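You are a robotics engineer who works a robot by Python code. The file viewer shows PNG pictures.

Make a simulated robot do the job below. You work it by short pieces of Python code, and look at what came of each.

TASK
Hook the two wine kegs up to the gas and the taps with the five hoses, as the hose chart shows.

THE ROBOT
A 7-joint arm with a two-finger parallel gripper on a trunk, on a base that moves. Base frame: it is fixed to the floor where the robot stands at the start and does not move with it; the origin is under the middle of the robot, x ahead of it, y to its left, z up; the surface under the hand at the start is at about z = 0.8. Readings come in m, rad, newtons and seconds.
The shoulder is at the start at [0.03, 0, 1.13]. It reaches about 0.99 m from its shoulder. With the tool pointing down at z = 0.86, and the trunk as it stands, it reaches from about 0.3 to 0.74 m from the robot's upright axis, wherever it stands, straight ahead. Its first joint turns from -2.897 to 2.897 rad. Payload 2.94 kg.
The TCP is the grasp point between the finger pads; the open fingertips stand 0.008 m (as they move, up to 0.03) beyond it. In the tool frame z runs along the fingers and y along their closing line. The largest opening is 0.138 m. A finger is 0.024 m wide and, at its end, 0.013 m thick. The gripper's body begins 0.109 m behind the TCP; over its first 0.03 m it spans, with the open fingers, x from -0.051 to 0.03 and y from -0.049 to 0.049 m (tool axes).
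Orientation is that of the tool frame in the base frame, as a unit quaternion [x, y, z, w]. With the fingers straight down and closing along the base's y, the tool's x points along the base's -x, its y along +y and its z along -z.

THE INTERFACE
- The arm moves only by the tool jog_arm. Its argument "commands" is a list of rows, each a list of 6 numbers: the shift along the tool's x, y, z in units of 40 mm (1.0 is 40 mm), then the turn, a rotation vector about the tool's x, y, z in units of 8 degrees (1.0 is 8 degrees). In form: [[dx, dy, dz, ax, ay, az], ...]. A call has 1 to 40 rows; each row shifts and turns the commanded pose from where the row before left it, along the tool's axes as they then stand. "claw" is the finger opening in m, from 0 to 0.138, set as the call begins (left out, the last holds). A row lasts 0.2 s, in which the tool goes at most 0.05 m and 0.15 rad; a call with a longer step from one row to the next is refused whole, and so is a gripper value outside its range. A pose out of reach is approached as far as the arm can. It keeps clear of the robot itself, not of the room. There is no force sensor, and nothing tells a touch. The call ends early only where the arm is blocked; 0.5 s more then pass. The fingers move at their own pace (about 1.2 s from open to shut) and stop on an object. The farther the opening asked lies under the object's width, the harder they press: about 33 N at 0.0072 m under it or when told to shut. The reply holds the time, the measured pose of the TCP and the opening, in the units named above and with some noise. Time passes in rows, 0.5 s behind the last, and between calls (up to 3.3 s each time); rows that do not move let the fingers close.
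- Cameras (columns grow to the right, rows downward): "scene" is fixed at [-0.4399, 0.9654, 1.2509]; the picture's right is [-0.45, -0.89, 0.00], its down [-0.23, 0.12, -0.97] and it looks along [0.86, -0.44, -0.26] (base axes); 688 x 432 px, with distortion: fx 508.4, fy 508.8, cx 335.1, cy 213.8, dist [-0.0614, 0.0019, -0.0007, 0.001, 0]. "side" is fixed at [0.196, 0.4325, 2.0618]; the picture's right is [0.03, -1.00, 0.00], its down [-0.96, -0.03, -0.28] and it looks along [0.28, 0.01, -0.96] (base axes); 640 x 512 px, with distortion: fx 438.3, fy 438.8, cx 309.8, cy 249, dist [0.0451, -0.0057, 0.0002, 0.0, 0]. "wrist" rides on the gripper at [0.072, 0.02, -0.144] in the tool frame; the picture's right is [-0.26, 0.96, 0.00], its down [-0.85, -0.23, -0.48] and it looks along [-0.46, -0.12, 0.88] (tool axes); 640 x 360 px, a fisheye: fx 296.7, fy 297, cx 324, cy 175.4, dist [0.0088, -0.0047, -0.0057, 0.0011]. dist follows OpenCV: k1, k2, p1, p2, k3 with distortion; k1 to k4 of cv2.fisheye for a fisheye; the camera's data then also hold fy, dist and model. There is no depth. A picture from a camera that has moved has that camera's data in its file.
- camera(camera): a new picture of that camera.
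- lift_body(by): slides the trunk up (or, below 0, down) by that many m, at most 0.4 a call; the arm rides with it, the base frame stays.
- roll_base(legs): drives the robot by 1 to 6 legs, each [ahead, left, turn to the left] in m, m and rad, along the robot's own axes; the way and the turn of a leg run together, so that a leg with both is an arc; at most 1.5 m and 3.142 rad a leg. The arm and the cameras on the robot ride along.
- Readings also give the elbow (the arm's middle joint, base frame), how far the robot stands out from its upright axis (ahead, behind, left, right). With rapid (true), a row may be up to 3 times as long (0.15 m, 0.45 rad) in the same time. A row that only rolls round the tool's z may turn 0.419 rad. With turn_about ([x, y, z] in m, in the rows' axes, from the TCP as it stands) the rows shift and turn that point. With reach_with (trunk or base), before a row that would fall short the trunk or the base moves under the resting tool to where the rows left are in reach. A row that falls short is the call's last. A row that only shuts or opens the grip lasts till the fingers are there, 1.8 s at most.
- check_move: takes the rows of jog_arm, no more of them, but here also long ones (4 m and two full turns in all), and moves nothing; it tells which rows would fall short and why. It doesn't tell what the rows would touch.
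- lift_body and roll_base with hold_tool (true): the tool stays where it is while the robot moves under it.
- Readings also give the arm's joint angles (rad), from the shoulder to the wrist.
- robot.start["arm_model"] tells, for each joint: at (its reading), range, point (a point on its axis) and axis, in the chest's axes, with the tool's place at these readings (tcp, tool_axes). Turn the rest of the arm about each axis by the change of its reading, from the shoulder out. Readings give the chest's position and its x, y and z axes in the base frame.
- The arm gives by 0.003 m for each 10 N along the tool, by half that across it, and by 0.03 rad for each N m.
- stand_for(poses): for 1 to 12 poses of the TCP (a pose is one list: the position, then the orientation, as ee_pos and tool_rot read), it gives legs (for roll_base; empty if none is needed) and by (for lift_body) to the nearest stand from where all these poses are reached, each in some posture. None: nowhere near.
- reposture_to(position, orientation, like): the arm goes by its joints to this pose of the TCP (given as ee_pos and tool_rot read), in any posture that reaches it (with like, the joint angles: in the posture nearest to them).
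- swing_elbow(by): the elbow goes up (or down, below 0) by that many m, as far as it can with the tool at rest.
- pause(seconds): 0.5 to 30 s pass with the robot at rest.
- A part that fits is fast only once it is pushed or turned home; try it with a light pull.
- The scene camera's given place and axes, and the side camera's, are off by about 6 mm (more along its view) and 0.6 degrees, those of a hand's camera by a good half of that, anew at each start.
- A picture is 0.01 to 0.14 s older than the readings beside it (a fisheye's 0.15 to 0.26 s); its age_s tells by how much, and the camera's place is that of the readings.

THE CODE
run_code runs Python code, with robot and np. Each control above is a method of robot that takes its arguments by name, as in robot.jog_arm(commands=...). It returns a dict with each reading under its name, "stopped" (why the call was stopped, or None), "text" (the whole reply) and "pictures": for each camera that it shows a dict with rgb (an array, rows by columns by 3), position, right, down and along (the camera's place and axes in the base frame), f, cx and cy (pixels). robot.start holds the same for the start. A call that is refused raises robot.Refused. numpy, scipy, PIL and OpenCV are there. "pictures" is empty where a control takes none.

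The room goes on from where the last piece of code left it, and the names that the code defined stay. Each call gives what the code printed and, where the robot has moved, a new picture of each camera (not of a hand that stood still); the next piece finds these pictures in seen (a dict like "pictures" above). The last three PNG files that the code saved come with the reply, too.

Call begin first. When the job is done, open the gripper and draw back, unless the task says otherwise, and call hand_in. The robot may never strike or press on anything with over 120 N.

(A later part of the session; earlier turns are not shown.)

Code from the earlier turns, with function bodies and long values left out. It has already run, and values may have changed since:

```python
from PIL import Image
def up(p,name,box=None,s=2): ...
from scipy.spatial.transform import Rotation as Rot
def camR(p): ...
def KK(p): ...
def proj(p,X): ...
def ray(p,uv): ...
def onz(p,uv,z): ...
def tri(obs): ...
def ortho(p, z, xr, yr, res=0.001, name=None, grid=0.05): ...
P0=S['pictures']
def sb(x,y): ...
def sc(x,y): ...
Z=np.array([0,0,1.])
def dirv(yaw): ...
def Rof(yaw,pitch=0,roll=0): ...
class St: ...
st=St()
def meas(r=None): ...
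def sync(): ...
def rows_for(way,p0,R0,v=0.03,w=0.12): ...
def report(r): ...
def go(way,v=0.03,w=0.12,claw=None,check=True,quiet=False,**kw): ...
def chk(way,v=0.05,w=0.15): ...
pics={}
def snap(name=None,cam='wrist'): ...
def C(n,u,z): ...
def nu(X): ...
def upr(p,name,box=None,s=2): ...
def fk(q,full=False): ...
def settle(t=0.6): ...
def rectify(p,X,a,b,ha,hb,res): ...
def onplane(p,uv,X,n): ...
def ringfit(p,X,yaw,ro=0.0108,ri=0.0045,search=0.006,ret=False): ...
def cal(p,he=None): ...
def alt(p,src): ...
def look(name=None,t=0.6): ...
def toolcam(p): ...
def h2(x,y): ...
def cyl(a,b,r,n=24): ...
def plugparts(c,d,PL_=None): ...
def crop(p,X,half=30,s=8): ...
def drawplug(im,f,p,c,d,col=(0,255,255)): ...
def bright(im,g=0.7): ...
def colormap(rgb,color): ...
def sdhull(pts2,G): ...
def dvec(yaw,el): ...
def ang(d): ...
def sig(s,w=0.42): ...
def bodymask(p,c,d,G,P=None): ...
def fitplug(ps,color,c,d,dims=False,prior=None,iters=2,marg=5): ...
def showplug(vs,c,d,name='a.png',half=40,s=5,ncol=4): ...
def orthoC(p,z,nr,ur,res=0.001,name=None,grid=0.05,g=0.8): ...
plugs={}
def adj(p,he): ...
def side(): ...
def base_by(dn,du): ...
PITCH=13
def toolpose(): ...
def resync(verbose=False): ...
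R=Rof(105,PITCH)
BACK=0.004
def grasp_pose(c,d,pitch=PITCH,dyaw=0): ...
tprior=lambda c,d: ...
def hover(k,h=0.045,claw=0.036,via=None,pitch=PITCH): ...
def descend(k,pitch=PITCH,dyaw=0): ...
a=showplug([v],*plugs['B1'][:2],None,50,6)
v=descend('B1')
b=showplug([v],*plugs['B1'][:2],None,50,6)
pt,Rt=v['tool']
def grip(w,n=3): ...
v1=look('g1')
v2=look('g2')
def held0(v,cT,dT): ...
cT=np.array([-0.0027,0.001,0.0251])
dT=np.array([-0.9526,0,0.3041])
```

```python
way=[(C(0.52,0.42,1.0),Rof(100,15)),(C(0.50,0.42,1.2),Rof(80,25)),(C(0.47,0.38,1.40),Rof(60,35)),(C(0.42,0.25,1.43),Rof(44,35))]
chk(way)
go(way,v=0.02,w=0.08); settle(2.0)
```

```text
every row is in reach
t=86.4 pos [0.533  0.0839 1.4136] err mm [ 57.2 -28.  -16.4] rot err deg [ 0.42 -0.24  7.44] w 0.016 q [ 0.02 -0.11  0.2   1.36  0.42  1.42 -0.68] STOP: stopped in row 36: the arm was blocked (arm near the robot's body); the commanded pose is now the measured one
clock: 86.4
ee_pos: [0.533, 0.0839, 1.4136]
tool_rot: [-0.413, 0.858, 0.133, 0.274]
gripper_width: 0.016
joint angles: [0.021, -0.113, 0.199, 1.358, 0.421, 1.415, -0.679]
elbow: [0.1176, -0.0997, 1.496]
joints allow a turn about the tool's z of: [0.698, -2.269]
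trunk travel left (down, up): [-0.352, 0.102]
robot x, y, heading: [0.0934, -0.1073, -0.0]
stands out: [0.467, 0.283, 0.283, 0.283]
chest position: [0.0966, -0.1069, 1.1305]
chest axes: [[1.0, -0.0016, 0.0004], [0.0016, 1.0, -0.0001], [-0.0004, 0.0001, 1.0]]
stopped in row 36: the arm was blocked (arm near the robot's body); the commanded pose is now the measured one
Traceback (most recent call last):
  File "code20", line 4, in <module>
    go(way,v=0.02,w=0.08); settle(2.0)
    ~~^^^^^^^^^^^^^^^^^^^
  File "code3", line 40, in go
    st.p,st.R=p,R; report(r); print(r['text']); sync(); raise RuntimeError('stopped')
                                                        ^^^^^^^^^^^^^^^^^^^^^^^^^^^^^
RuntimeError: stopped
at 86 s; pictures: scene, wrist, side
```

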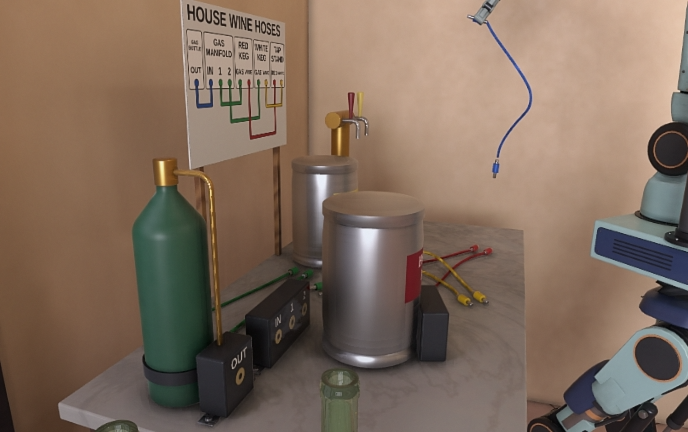

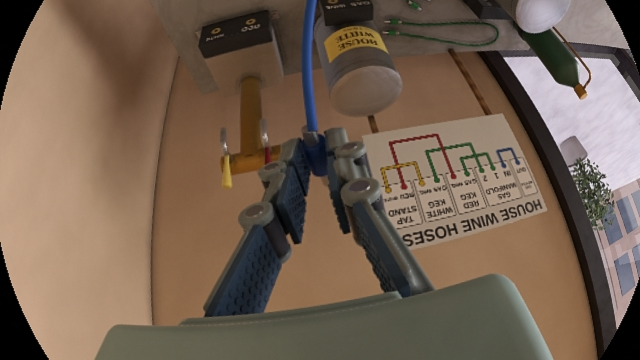

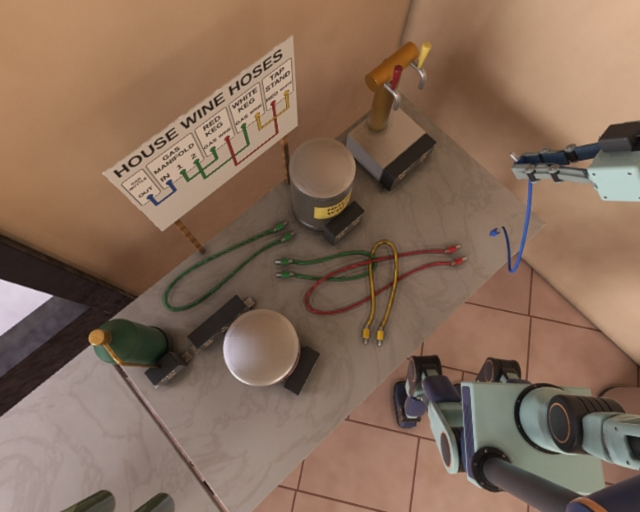

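```python
def scene(): return robot.camera(camera='scene')['pictures']['scene']
print(nu(tri([(scene(),(495,168)),(side(),(494,233))])[0]), nu(st.p))
up(seen['wrist']['rgb'][::-1,::-1].copy(),'b.png',(80,110,290,255),5)
way=[(C(0.45,0.28,1.37),Rof(80,22)),(C(0.43,0.20,1.36),Rof(150,15))]
chk(way); go(way,v=0.02,w=0.1); v=look('fl',1.5)
orthoC(v,0.0,(-0.6,0.5),(-1.2,0.3),0.0015,'a.png',0.1);
```

```text
[0.3882 0.3894 1.0226] [0.4417 0.3099 1.4136]
would fall short: row 13 (row 13: joint 6 at its end (1 is at the shoulder); short by 0.003 m and 0.052 rad; the last pose is in reach with the trunk moved by 0.05 m; with reach_with the robot looks for a place from which the rows are in reach)
t=95.3 pos [0.4494 0.152  1.3613] err mm [ 1.2 -2.8  1.3] rot err deg [ 0.22  0.11 -1.51] w 0.016 q [ 0.02  0.33  0.86  0.96  0.01  2.01 -1.77]
at 97 s; pictures: scene, wrist, side, b.png, a.png
```

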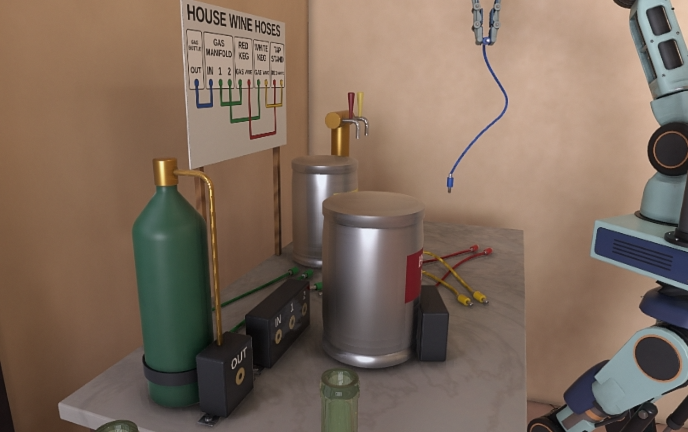

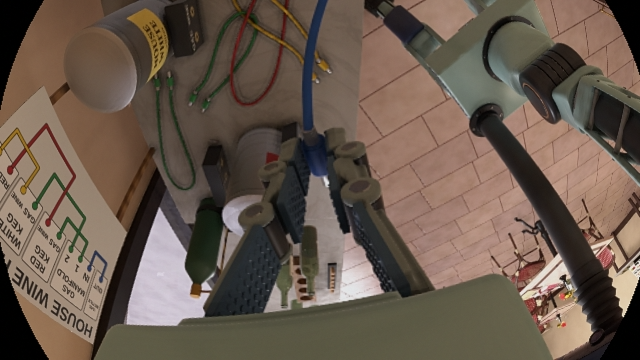

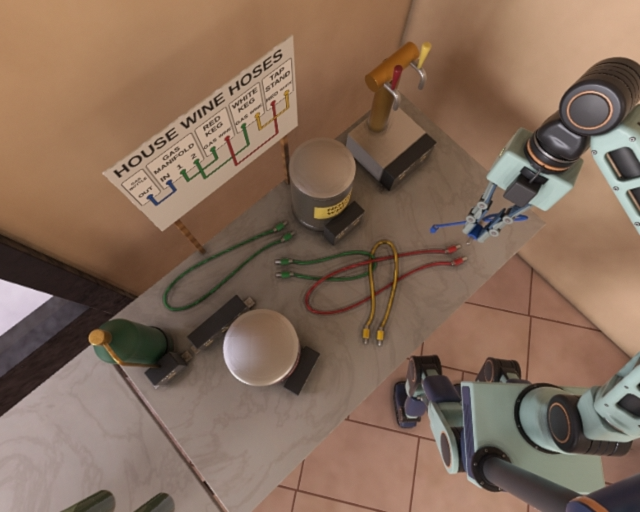

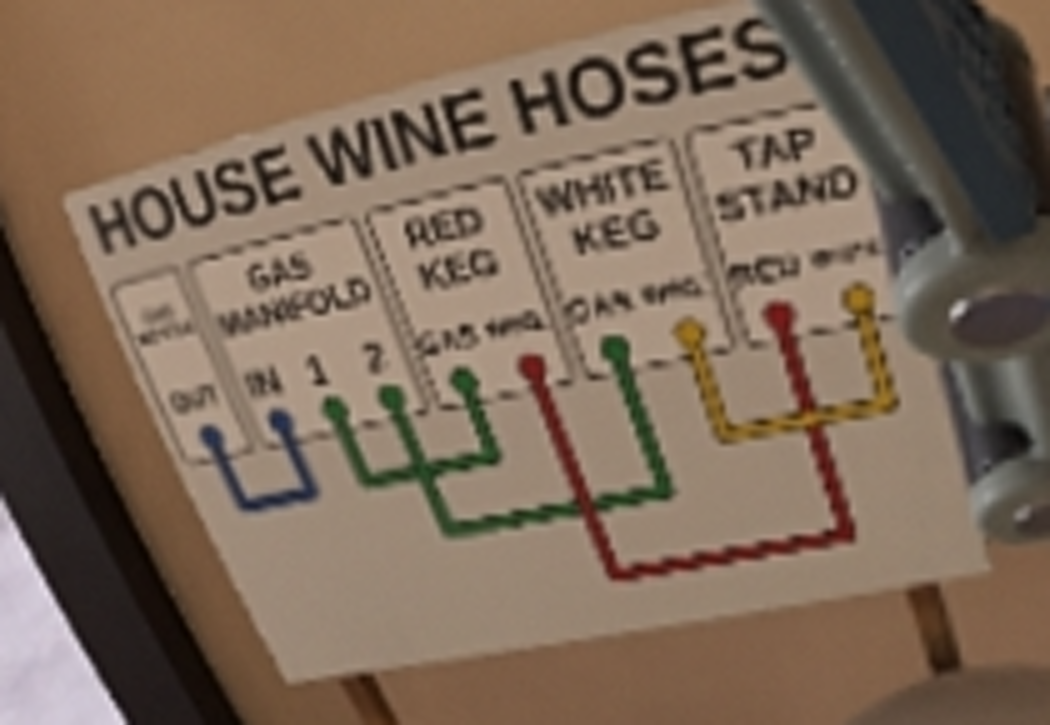

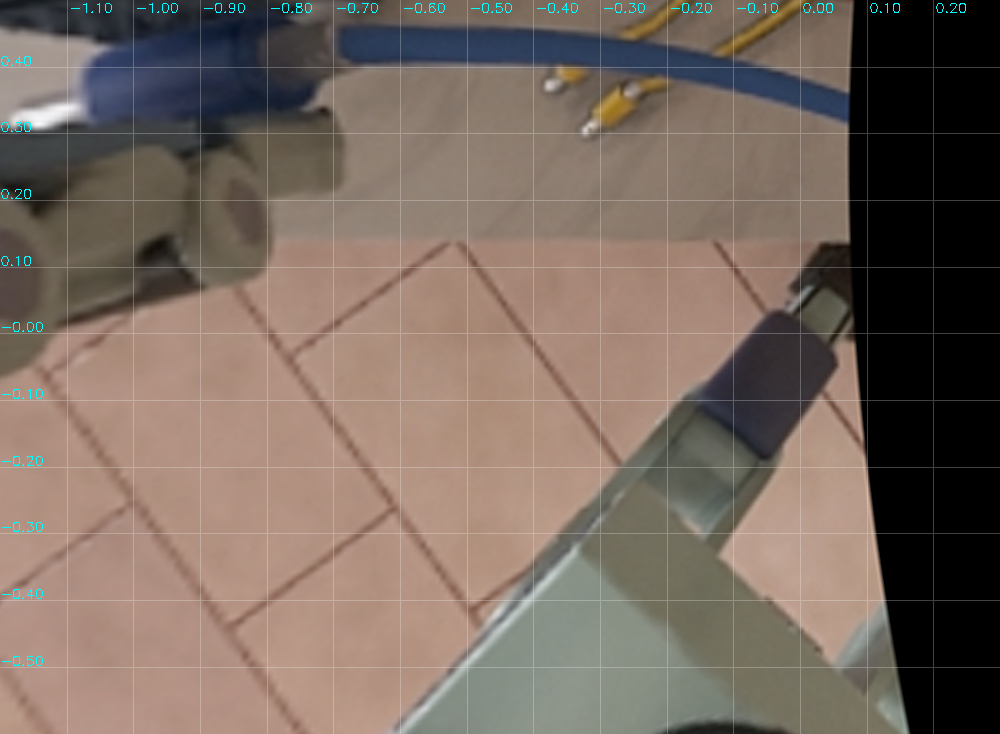

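```python
print('bottle1 base',nu(onz(pics['l3'],(547,112),0.81)),'bottle2 base',nu(onz(pics['l3'],(566,160),0.81)),nu(onz(pics['l2'],(533,54),0.81)))
print('bottle tops',nu(tri([(P0['scene'],(340,378)),(pics['l3'],(634,172))])[0]))
def reach_ok(way):
    if isinstance(way,tuple): way=[way]
    rows,p,R=rows_for(way,st.p,st.R,0.05,0.15)
    r=robot.check_move(commands=rows)
    if 'every row is in reach' not in r['text']: print(r['text']); return False
    return True
def mv(way,**kw):
    if not reach_ok(way): raise RuntimeError('out of reach')
    return go(way,**kw)
go((C(0.44,0.22,1.36),Rof(110,18)),v=0.02,w=0.1); resync(True)
mv((C(0.46,0.22,1.35),Rof(44,20)),v=0.02,w=0.08); settle(2)
sc_=scene(); sd=side()
up(sc_,'a.png',(380,0,600,260),3)
```

```text
bottle1 base [ 0.4445 -0.6436  0.81  ] bottle2 base [ 0.5517 -0.7498  0.81  ] [ 0.5545 -0.752   0.81  ]
bottle tops [ 0.4609 -0.6843  1.0361]
t=98.9 pos [0.47   0.1423 1.3601] err mm [ 0.7 -5.1  0.1] rot err deg [ 0.08 -0.2  -1.5 ] w 0.016 q [ 0.15  0.17  0.73  1.14  0.2   1.79 -1.28] 
resync [ 1.  -3.3  0.2] [ 0.03 -0.13 -1.34]
t=103.2 pos [0.482  0.161  1.3508] err mm [-1.7 -0.3  0.8] rot err deg [-0.23  0.05 -0.27] w 0.016 q [ 0.13 -0.05  0.7   1.37  0.09  1.46 -0.18]
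at 105 s; pictures: scene, wrist, side, a.png
```

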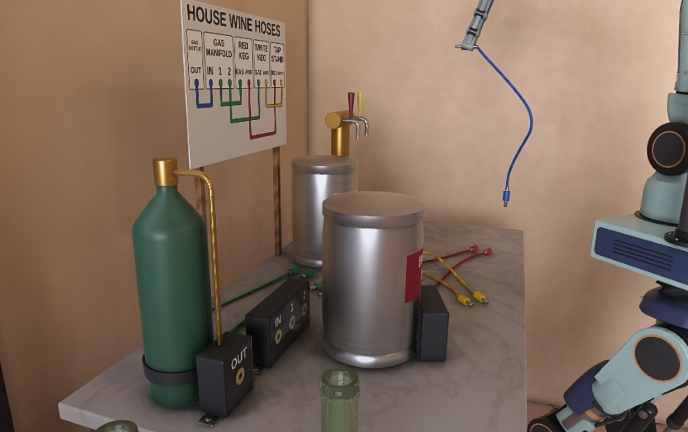

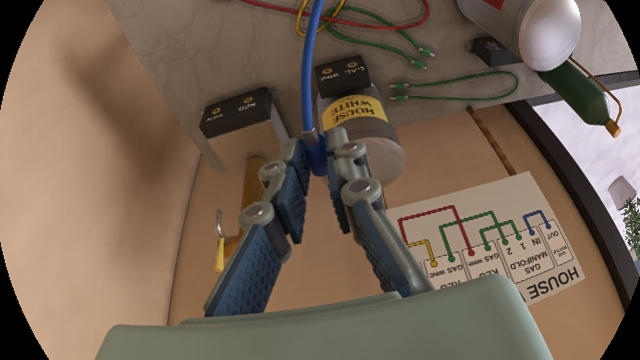

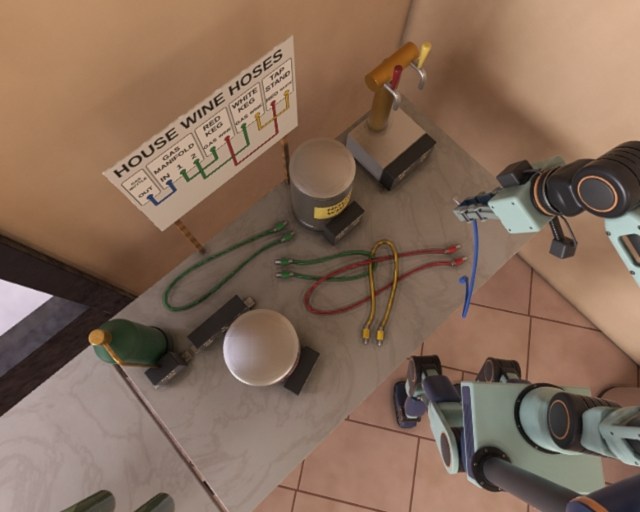

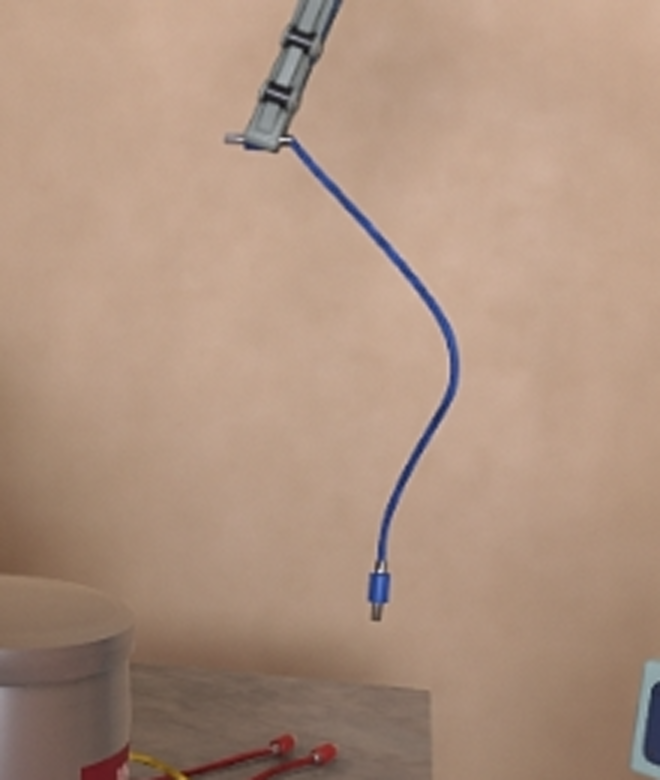

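```python
print(nu(tri([(sc_,(506,195)),(sd,(463,279))])[0]), 'bulge',nu(tri([(sc_,(531,122)),(sd,(466,316))])[0]), nu(st.p))
base_by(-0.002,-0.20)
base_by(0.0,-0.19); settle(2)
```

```text
[0.3555 0.2647 0.9787] bulge [0.316  0.1348 1.1651] [0.46 0.22 1.35]
clock: 107.4
ee_pos: [0.3372, 0.3011, 1.3501]
tool_rot: [-0.367, 0.914, 0.064, 0.16]
gripper_width: 0.016
joint angles: [0.127, -0.049, 0.702, 1.377, 0.096, 1.461, -0.183]
elbow: [-0.0078, 0.0552, 1.4924]
trunk travel left (down, up): [-0.351, 0.102]
robot x, y, heading: [-0.0506, 0.0373, -0.006]
stands out: [0.414, 0.283, 0.298, 0.283]
chest position: [-0.0483, 0.0342, 1.1306]
chest axes: [[1.0, -0.0029, 0.0001], [0.0029, 1.0, -0.0001], [-0.0001, 0.0001, 1.0]]
chest [-0.0109 -0.0585  1.1306] tool moved [-0.0068 -0.2019 -0.0006]
clock: 110.7
ee_pos: [0.2076, 0.4401, 1.3501]
tool_rot: [-0.367, 0.914, 0.064, 0.161]
gripper_width: 0.016
joint angles: [0.127, -0.049, 0.702, 1.377, 0.096, 1.461, -0.183]
elbow: [-0.1378, 0.1953, 1.4907]
trunk travel left (down, up): [-0.351, 0.102]
robot x, y, heading: [-0.1805, 0.1707, -0.004]
stands out: [0.414, 0.283, 0.298, 0.283]
chest position: [-0.1783, 0.1734, 1.1312]
chest axes: [[1.0, -0.0062, 0.0001], [0.0062, 1.0, -0.0001], [-0.0001, 0.0001, 1.0]]
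chest [-0.0078 -0.2489  1.1312] tool moved [ 0.0035 -0.19    0.    ]
at 114 s; pictures: scene, wrist, side
```

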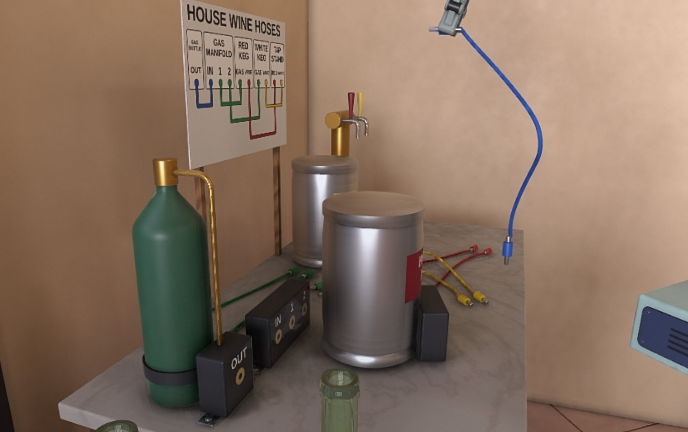

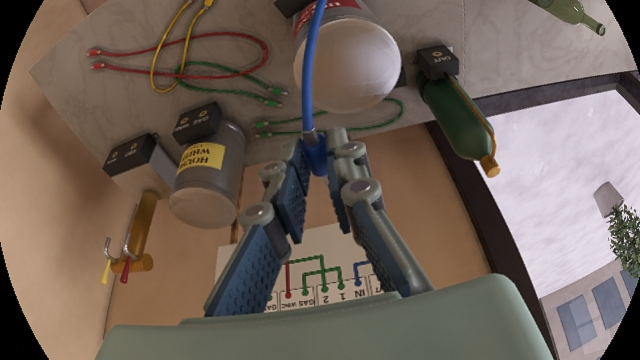

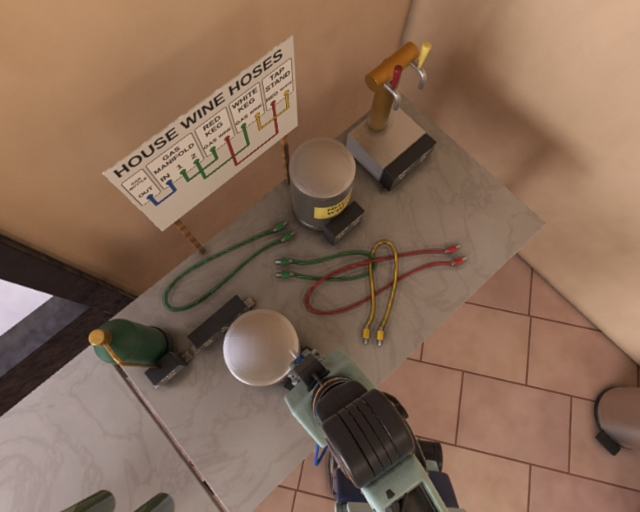

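```python
way=[(C(0.47,-0.40,1.30),Rof(48,20)),(C(0.55,-0.45,1.26),Rof(52,20)),(C(0.59,-0.45,1.20),Rof(52,20))]
mv(way,v=0.02,w=0.08); settle(1.5)
up(scene(),'a.png',None,1)
mv((C(0.59,-0.45,1.10),Rof(52,20)),v=0.015); v=look('t1')
```

```text
would fall short: row 4, 6, 7, 8, 9, 10 (row 4: the arm would meet the robot's body; short by 0.034 m and 0.017 rad; another posture of the arm reaches the last pose; with reach_with the robot looks for a place from which the rows are in reach)
Traceback (most recent call last):
  File "code24", line 3, in <module>
    mv(way,v=0.02,w=0.08); settle(1.5)
    ~~^^^^^^^^^^^^^^^^^^^
  File "code22", line 11, in mv
    if not reach_ok(way): raise RuntimeError('out of reach')
                          ^^^^^^^^^^^^^^^^^^^^^^^^^^^^^^^^^^
RuntimeError: out of reach
at 115 s; pictures: scene, wrist, side
```

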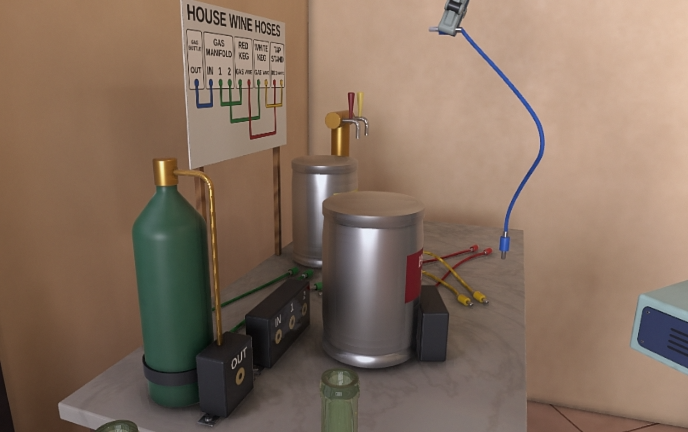

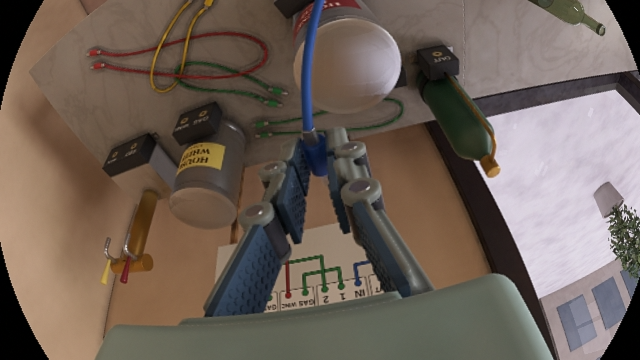

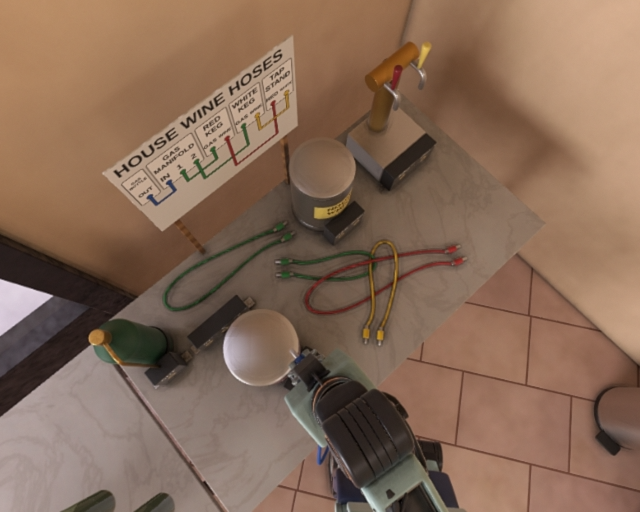

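```python
mv((C(0.50,-0.20,1.33),Rof(44,15)),v=0.02,w=0.08)
h=np.arctan2(st.last['chest axes'][1][0],st.last['chest axes'][0][0]); print(h)
r=robot.roll_base(legs=[[0,0,float(np.radians(44))]],hold_tool=True); st.last=r; print(r['text'])
resync(True); print(nu(st.last['chest position']),nu(st.p))
way=[(C(0.48,-0.40,1.30),Rof(48,20)),(C(0.55,-0.45,1.26),Rof(52,20)),(C(0.59,-0.45,1.20),Rof(52,20))]
print(reach_ok(way))
```

```text
t=117.0 pos [0.2214 0.4906 1.3299] err mm [ 0.7 -0.6 -0.1] rot err deg [ 0.06 -0.1  -0.04] w 0.016 q [-0.05  0.18  0.81  1.22 -0.15  1.53  0.04] 
0.006199920559165548
clock: 123.7
ee_pos: [0.217, 0.4976, 1.3283]
tool_rot: [-0.378, 0.917, 0.05, 0.121]
gripper_width: 0.016
joint angles: [0.445, 0.126, 0.386, 1.239, -0.028, 1.522, -0.079]
elbow: [-0.092, 0.2314, 1.4832]
trunk travel left (down, up): [-0.351, 0.102]
robot x, y, heading: [-0.1823, 0.1741, 0.773]
stands out: [0.528, 0.283, 0.283, 0.283]
chest position: [-0.1785, 0.1737, 1.1312]
chest axes: [[0.7151, 0.699, -0.0001], [-0.699, 0.7151, 0.0], [0.0, 0.0001, 1.0]]
resync [-3.5  5.2 -1.4] [ 0.03 -0.01  0.79]
[-0.0078 -0.2489  1.1312] [ 0.5011 -0.2062  1.3286]
True
at 124 s; pictures: scene, wrist, side
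```

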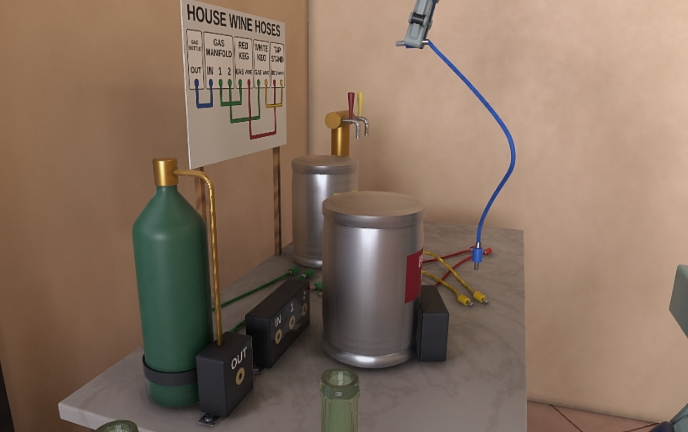

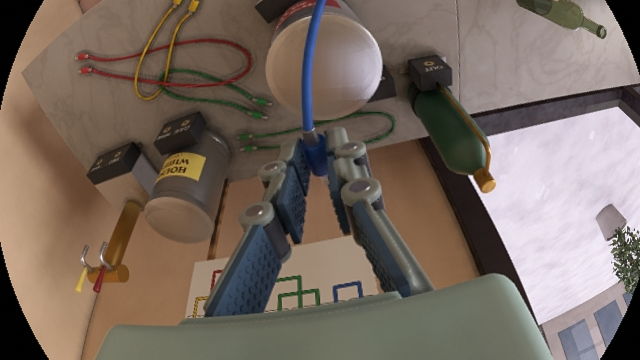

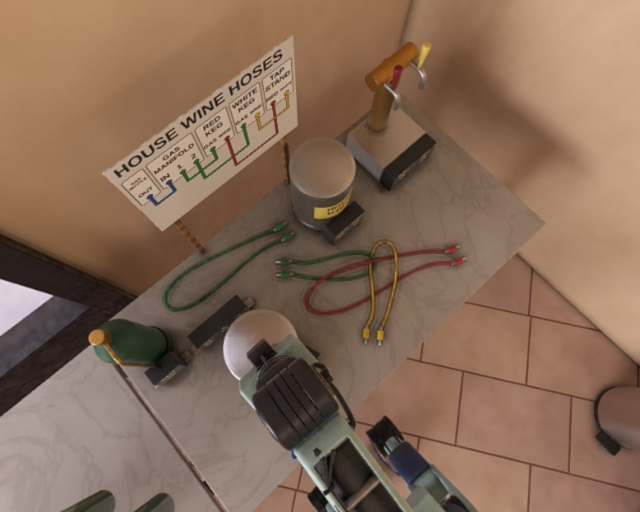

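```python
mv(way,v=0.02,w=0.08); settle(1.5)
up(scene(),'a.png',None,1)
mv((C(0.59,-0.45,1.10),Rof(52,20)),v=0.015); v=look('t1')
```

```text
t=129.1 pos [0.1112 0.7331 1.2021] err mm [-0.6 -0.5  2.1] rot err deg [ 0.2  -0.15 -0.07] w 0.016 q [ 0.02  0.4   0.56  1.31 -0.35  1.17  0.42] 
t=133.1 pos [0.1112 0.7319 1.1012] err mm [-0.6 -1.7  1.2] rot err deg [ 0.3  -0.1  -0.05] w 0.016 q [ 0.04  0.44  0.55  1.55 -0.42  0.9   0.5 ]
at 134 s; pictures: scene, wrist, side, a.png
```

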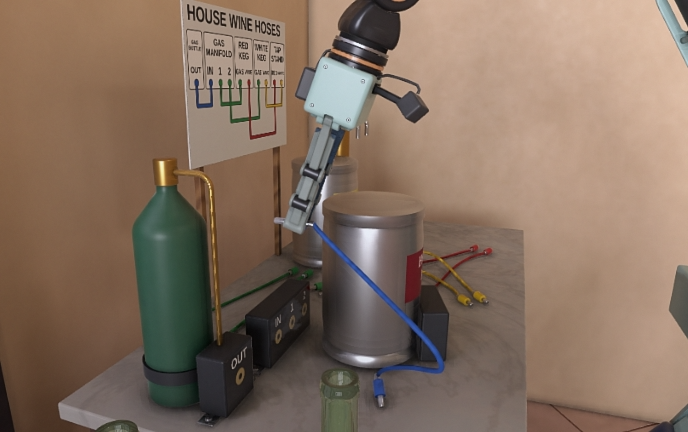

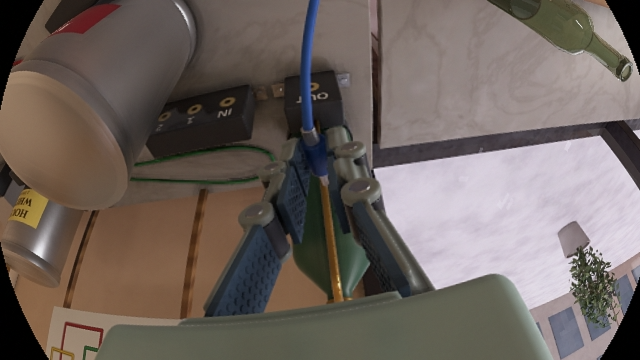

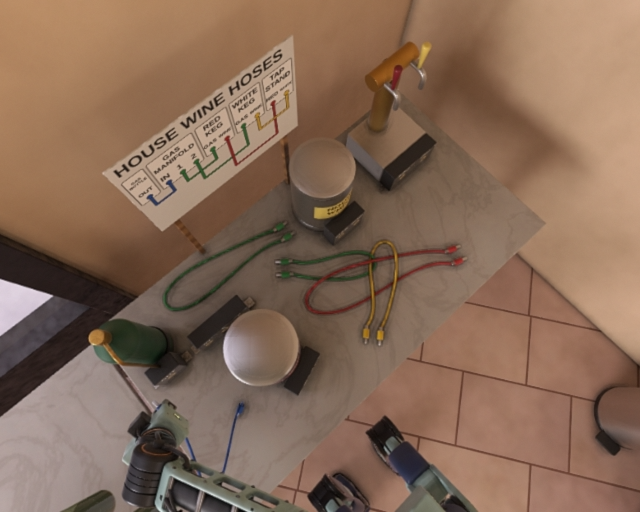

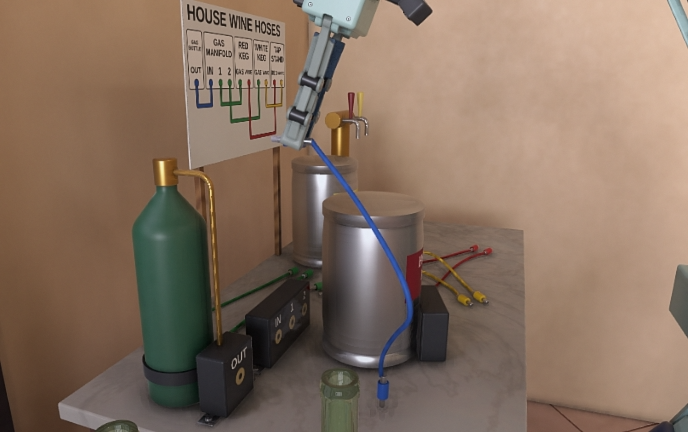

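```python
mv([(C(0.55,-0.45,1.06),Rof(50,20)),(C(0.56,-0.45,0.97),Rof(48,20))],v=0.015); v=look('t2')
up(scene(),'a.png',(140,180,520,432),3)
mv([(C(0.60,-0.47,0.90),Rof(44,18))],v=0.015); v=look('t3')
```

```text
t=137.3 pos [0.0869 0.7145 0.9703] err mm [-3.3  1.8  0.3] rot err deg [-0.06 -0.06  0.02] w 0.016 q [-0.08  0.53  0.43  1.79 -0.61  0.61  0.82] 
t=139.6 pos [0.1041 0.7551 0.9009] err mm [-1.   0.2  0.9] rot err deg [ 0.02 -0.39  0.36] w 0.016 q [-0.18  0.75  0.34  1.61 -0.65  0.6   0.9 ]
at 140 s; pictures: scene, wrist, side, a.png
```

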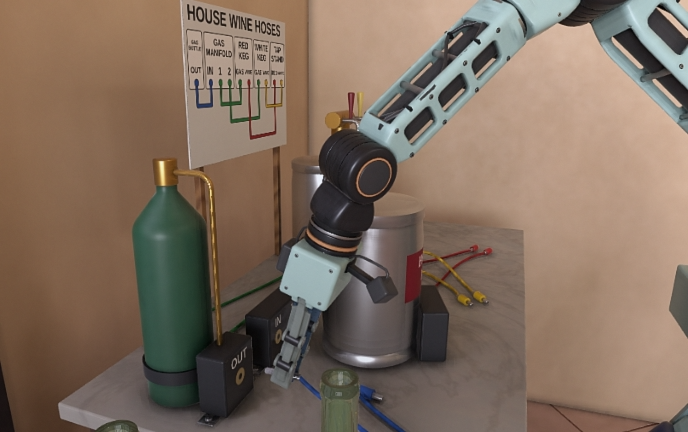

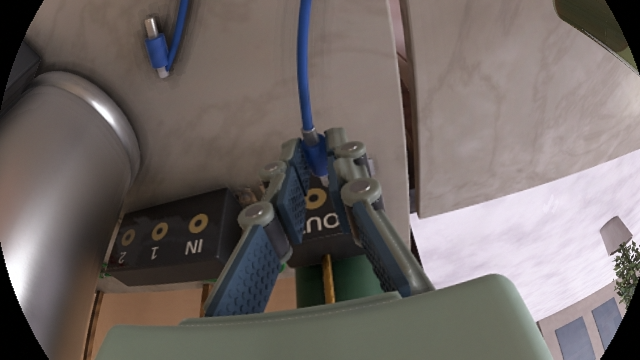

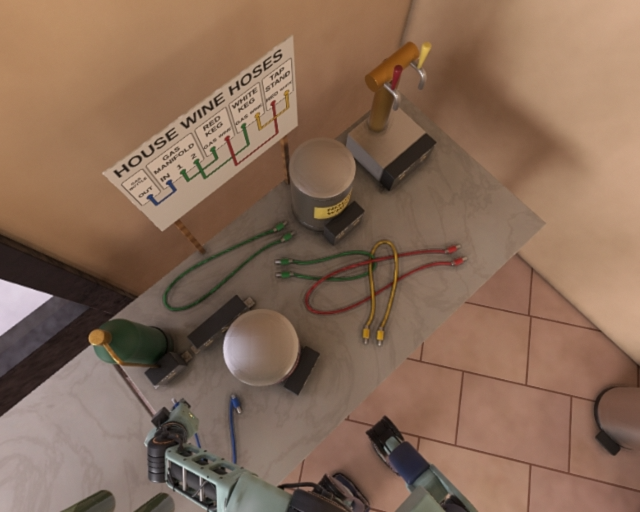

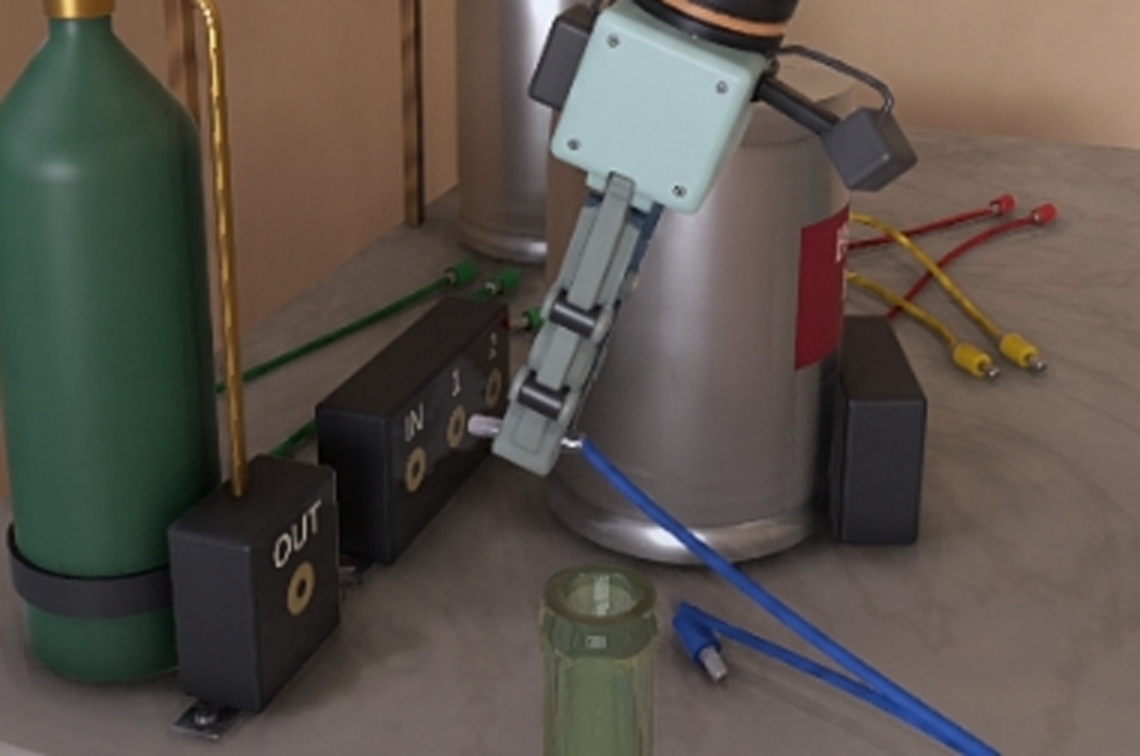

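```python
mv([(C(0.58,-0.415,0.90),Rof(44,18))],v=0.015); v=look('t4'); up(v,'b.png')
mv([(C(0.58,-0.46,1.0),Rof(44,20)),(C(0.62,-0.46,1.12),Rof(44,20)),(C(0.63,-0.46,1.235),Rof(44,20))],v=0.02); settle(2.5)
a=scene()['rgb'][100:,140:520]
mv([(C(0.63,-0.46,1.205),Rof(44,20)),(C(0.58,-0.46,1.17),Rof(44,20)),(C(0.52,-0.46,1.13),Rof(44,20))],v=0.01); settle(1)
b=scene()['rgb'][100:,140:520]
up(np.hstack([a,b]),'a.png',None,2)
```

```text
t=141.5 pos [0.1278 0.7015 0.9014] err mm [-1.1  0.1  1.4] rot err deg [-0.19  0.08 -0.28] w 0.016 q [-0.09  0.67  0.33  1.77 -0.65  0.52  0.86] 
t=146.4 pos [0.1316 0.77   1.2337] err mm [-2.   1.5 -1.3] rot err deg [ 0.16 -0.06 -0.08] w 0.016 q [-0.13  0.56  0.49  0.96 -0.43  1.37  0.54] 
t=153.3 pos [0.0509 0.6916 1.1289] err mm [-3.6 -0.5 -1.1] rot err deg [-0.15 -0.19 -0.14] w 0.016 q [-0.03  0.26  0.54  1.69 -0.39  0.95  0.73]
at 155 s; pictures: scene, wrist, side, b.png, a.png
```

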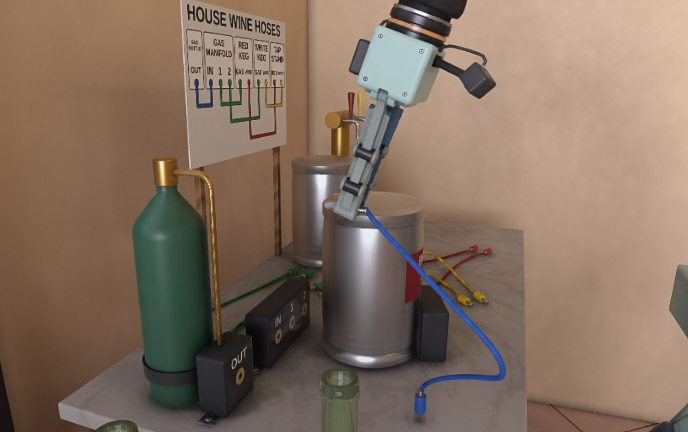

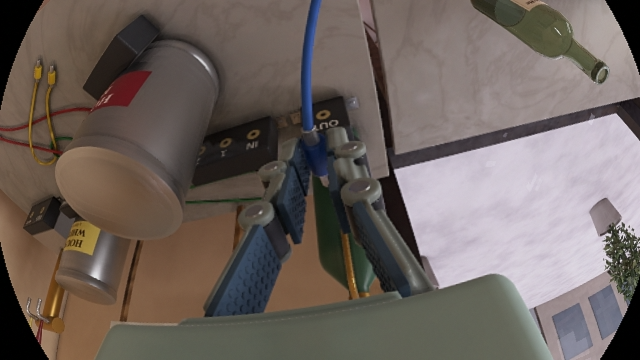

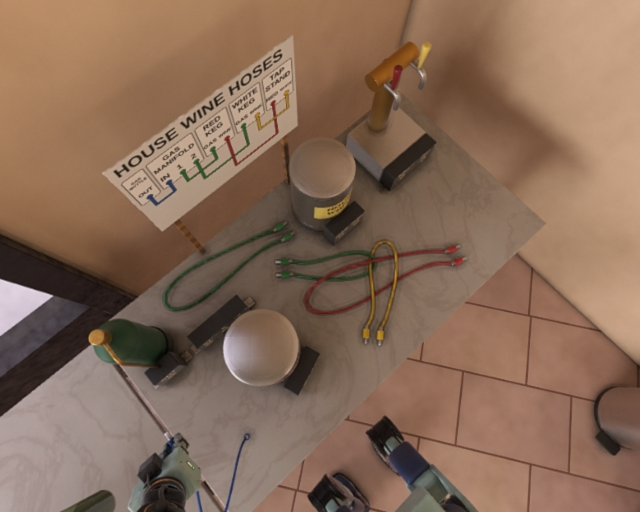

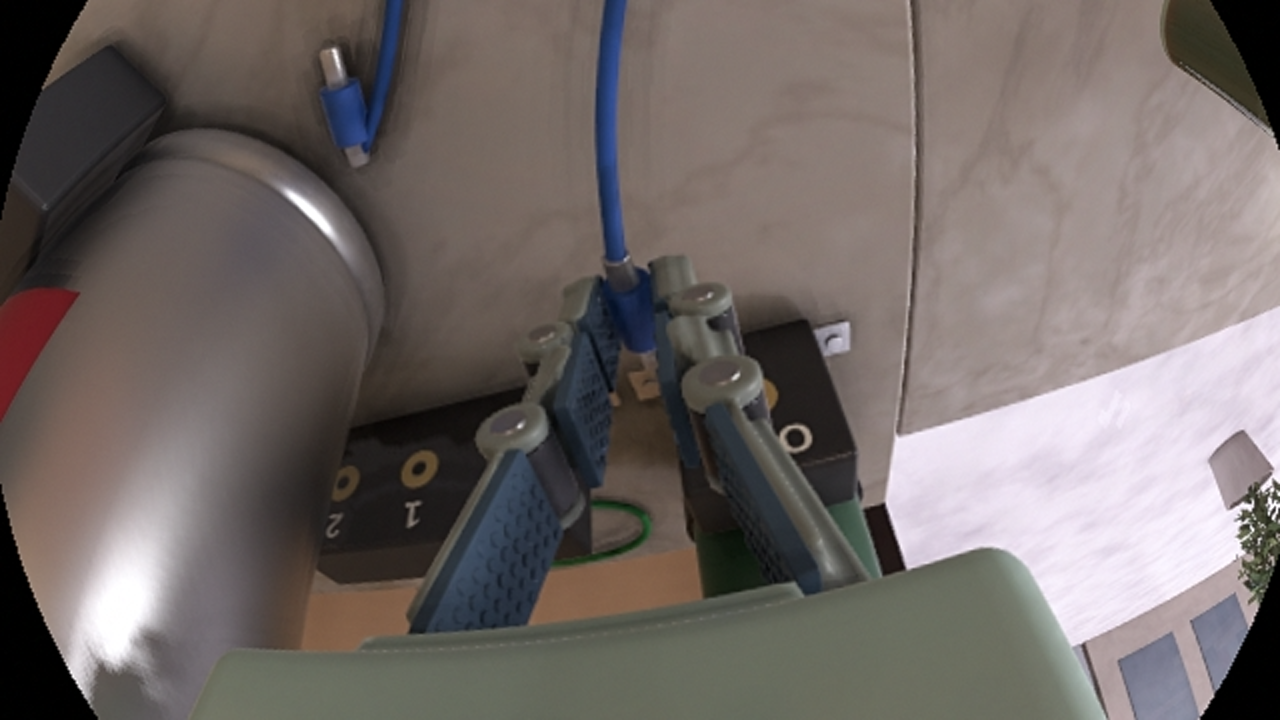

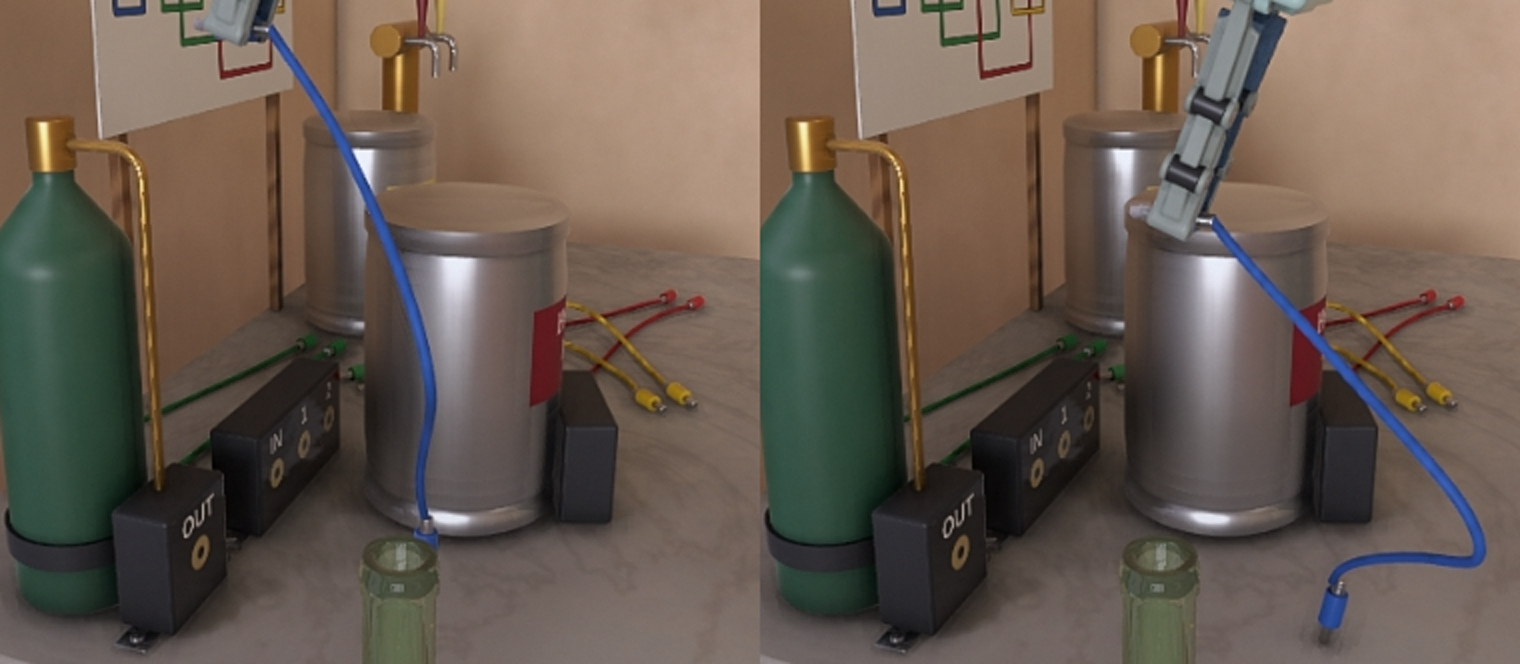

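```python
mv([(C(0.54,-0.46,1.17),Rof(44,20)),(C(0.64,-0.455,1.17),Rof(44,20)),(C(0.645,-0.455,1.13),Rof(44,20))],v=0.015); settle(1.5)
a=scene()['rgb'][100:,140:600]
mv([(C(0.55,-0.46,1.07),Rof(44,20))],v=0.012); settle(.5)
b=scene()['rgb'][100:,140:600]
mv([(C(0.47,-0.46,1.0),Rof(44,20))],v=0.012); settle(.5)
c=scene()['rgb'][100:,140:600]
up(np.hstack([a,b,c]),'a.png',None,1.3)
```

```text
t=159.3 pos [0.1456 0.7749 1.13  ] err mm [-2.3 -0.5  0. ] rot err deg [ 0.29 -0.13  0.03] w 0.016 q [-0.09  0.59  0.47  1.22 -0.46  1.1   0.6 ] 
t=163.6 pos [0.0749 0.7121 1.0703] err mm [-1.2 -0.9  0.3] rot err deg [-0.14 -0.16 -0.28] w 0.016 q [-0.06  0.39  0.49  1.7  -0.48  0.84  0.78] 
t=166.8 pos [0.0167 0.6582 0.9994] err mm [-1.8  0.8 -0.6] rot err deg [-0.2  -0.06 -0.17] w 0.016 q [-0.15  0.31  0.44  2.04 -0.57  0.6   1.  ]
at 168 s; pictures: scene, wrist, side, a.png
```

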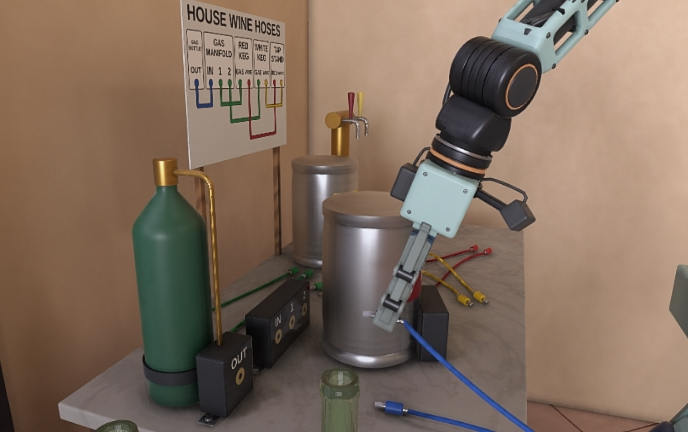

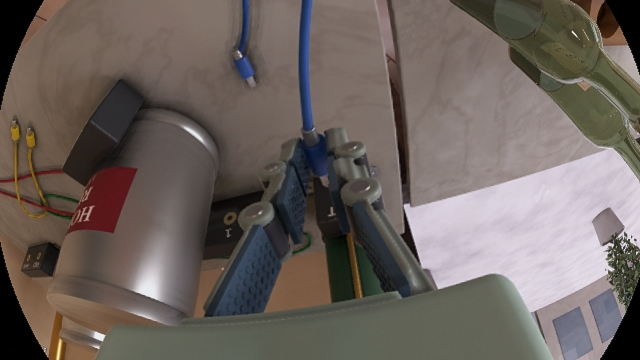

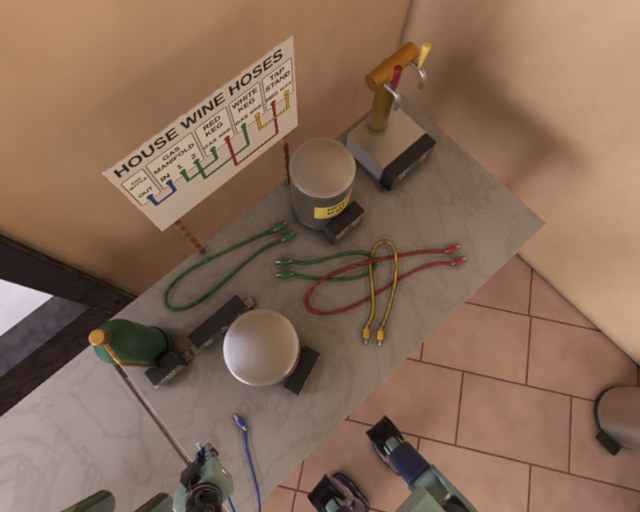

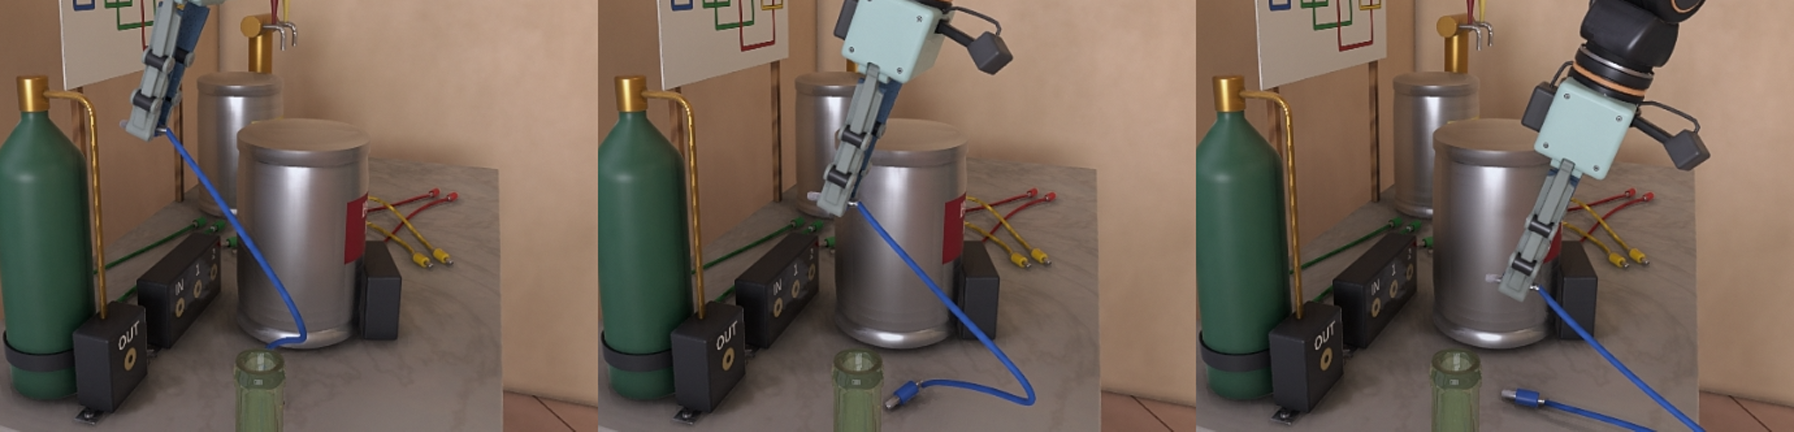

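```python
mv([(C(0.49,-0.47,0.91),Rof(44,18)),(C(0.60,-0.52,0.89),Rof(44,18))],v=0.015); v=look('t5')
mv([(C(0.63,-0.515,0.875),Rof(44,18))],v=0.015); v=look('t6')
mv([(C(0.63,-0.455,0.885),Rof(44,18))],v=0.015); v=look('t7')
mv([(C(0.63,-0.385,0.88),Rof(44,18))],v=0.015); v=look('t8')
Image.fromarray(np.vstack([np.hstack([pics['t5']['rgb'],pics['t6']['rgb']]),np.hstack([pics['t7']['rgb'],pics['t8']['rgb']])])).save('a.png')
```

```text
t=172.5 pos [0.0679 0.7917 0.8884] err mm [-2.5  0.8 -1.6] rot err deg [ 0.07 -0.1   0.14] w 0.016 q [-0.25  0.83  0.37  1.51 -0.7   0.66  1.  ] 
t=174.0 pos [0.0927 0.8085 0.8718] err mm [-2.7  0.4 -3.2] rot err deg [-0.09 -0.05  0.23] w 0.016 q [-0.24  0.91  0.37  1.4  -0.7   0.68  0.94] 
t=176.0 pos [0.1329 0.765  0.8852] err mm [-4.2  0.1  0.2] rot err deg [0.13 0.04 0.16] w 0.016 q [-0.1   0.84  0.4   1.52 -0.71  0.63  0.88] 
t=178.2 pos [0.1835 0.7142 0.8794] err mm [-2.2 -0.4 -0.6] rot err deg [0.03 0.   0.15] w 0.016 q [ 0.03  0.8   0.39  1.62 -0.7   0.55  0.78]
at 179 s; pictures: scene, wrist, side, a.png
```

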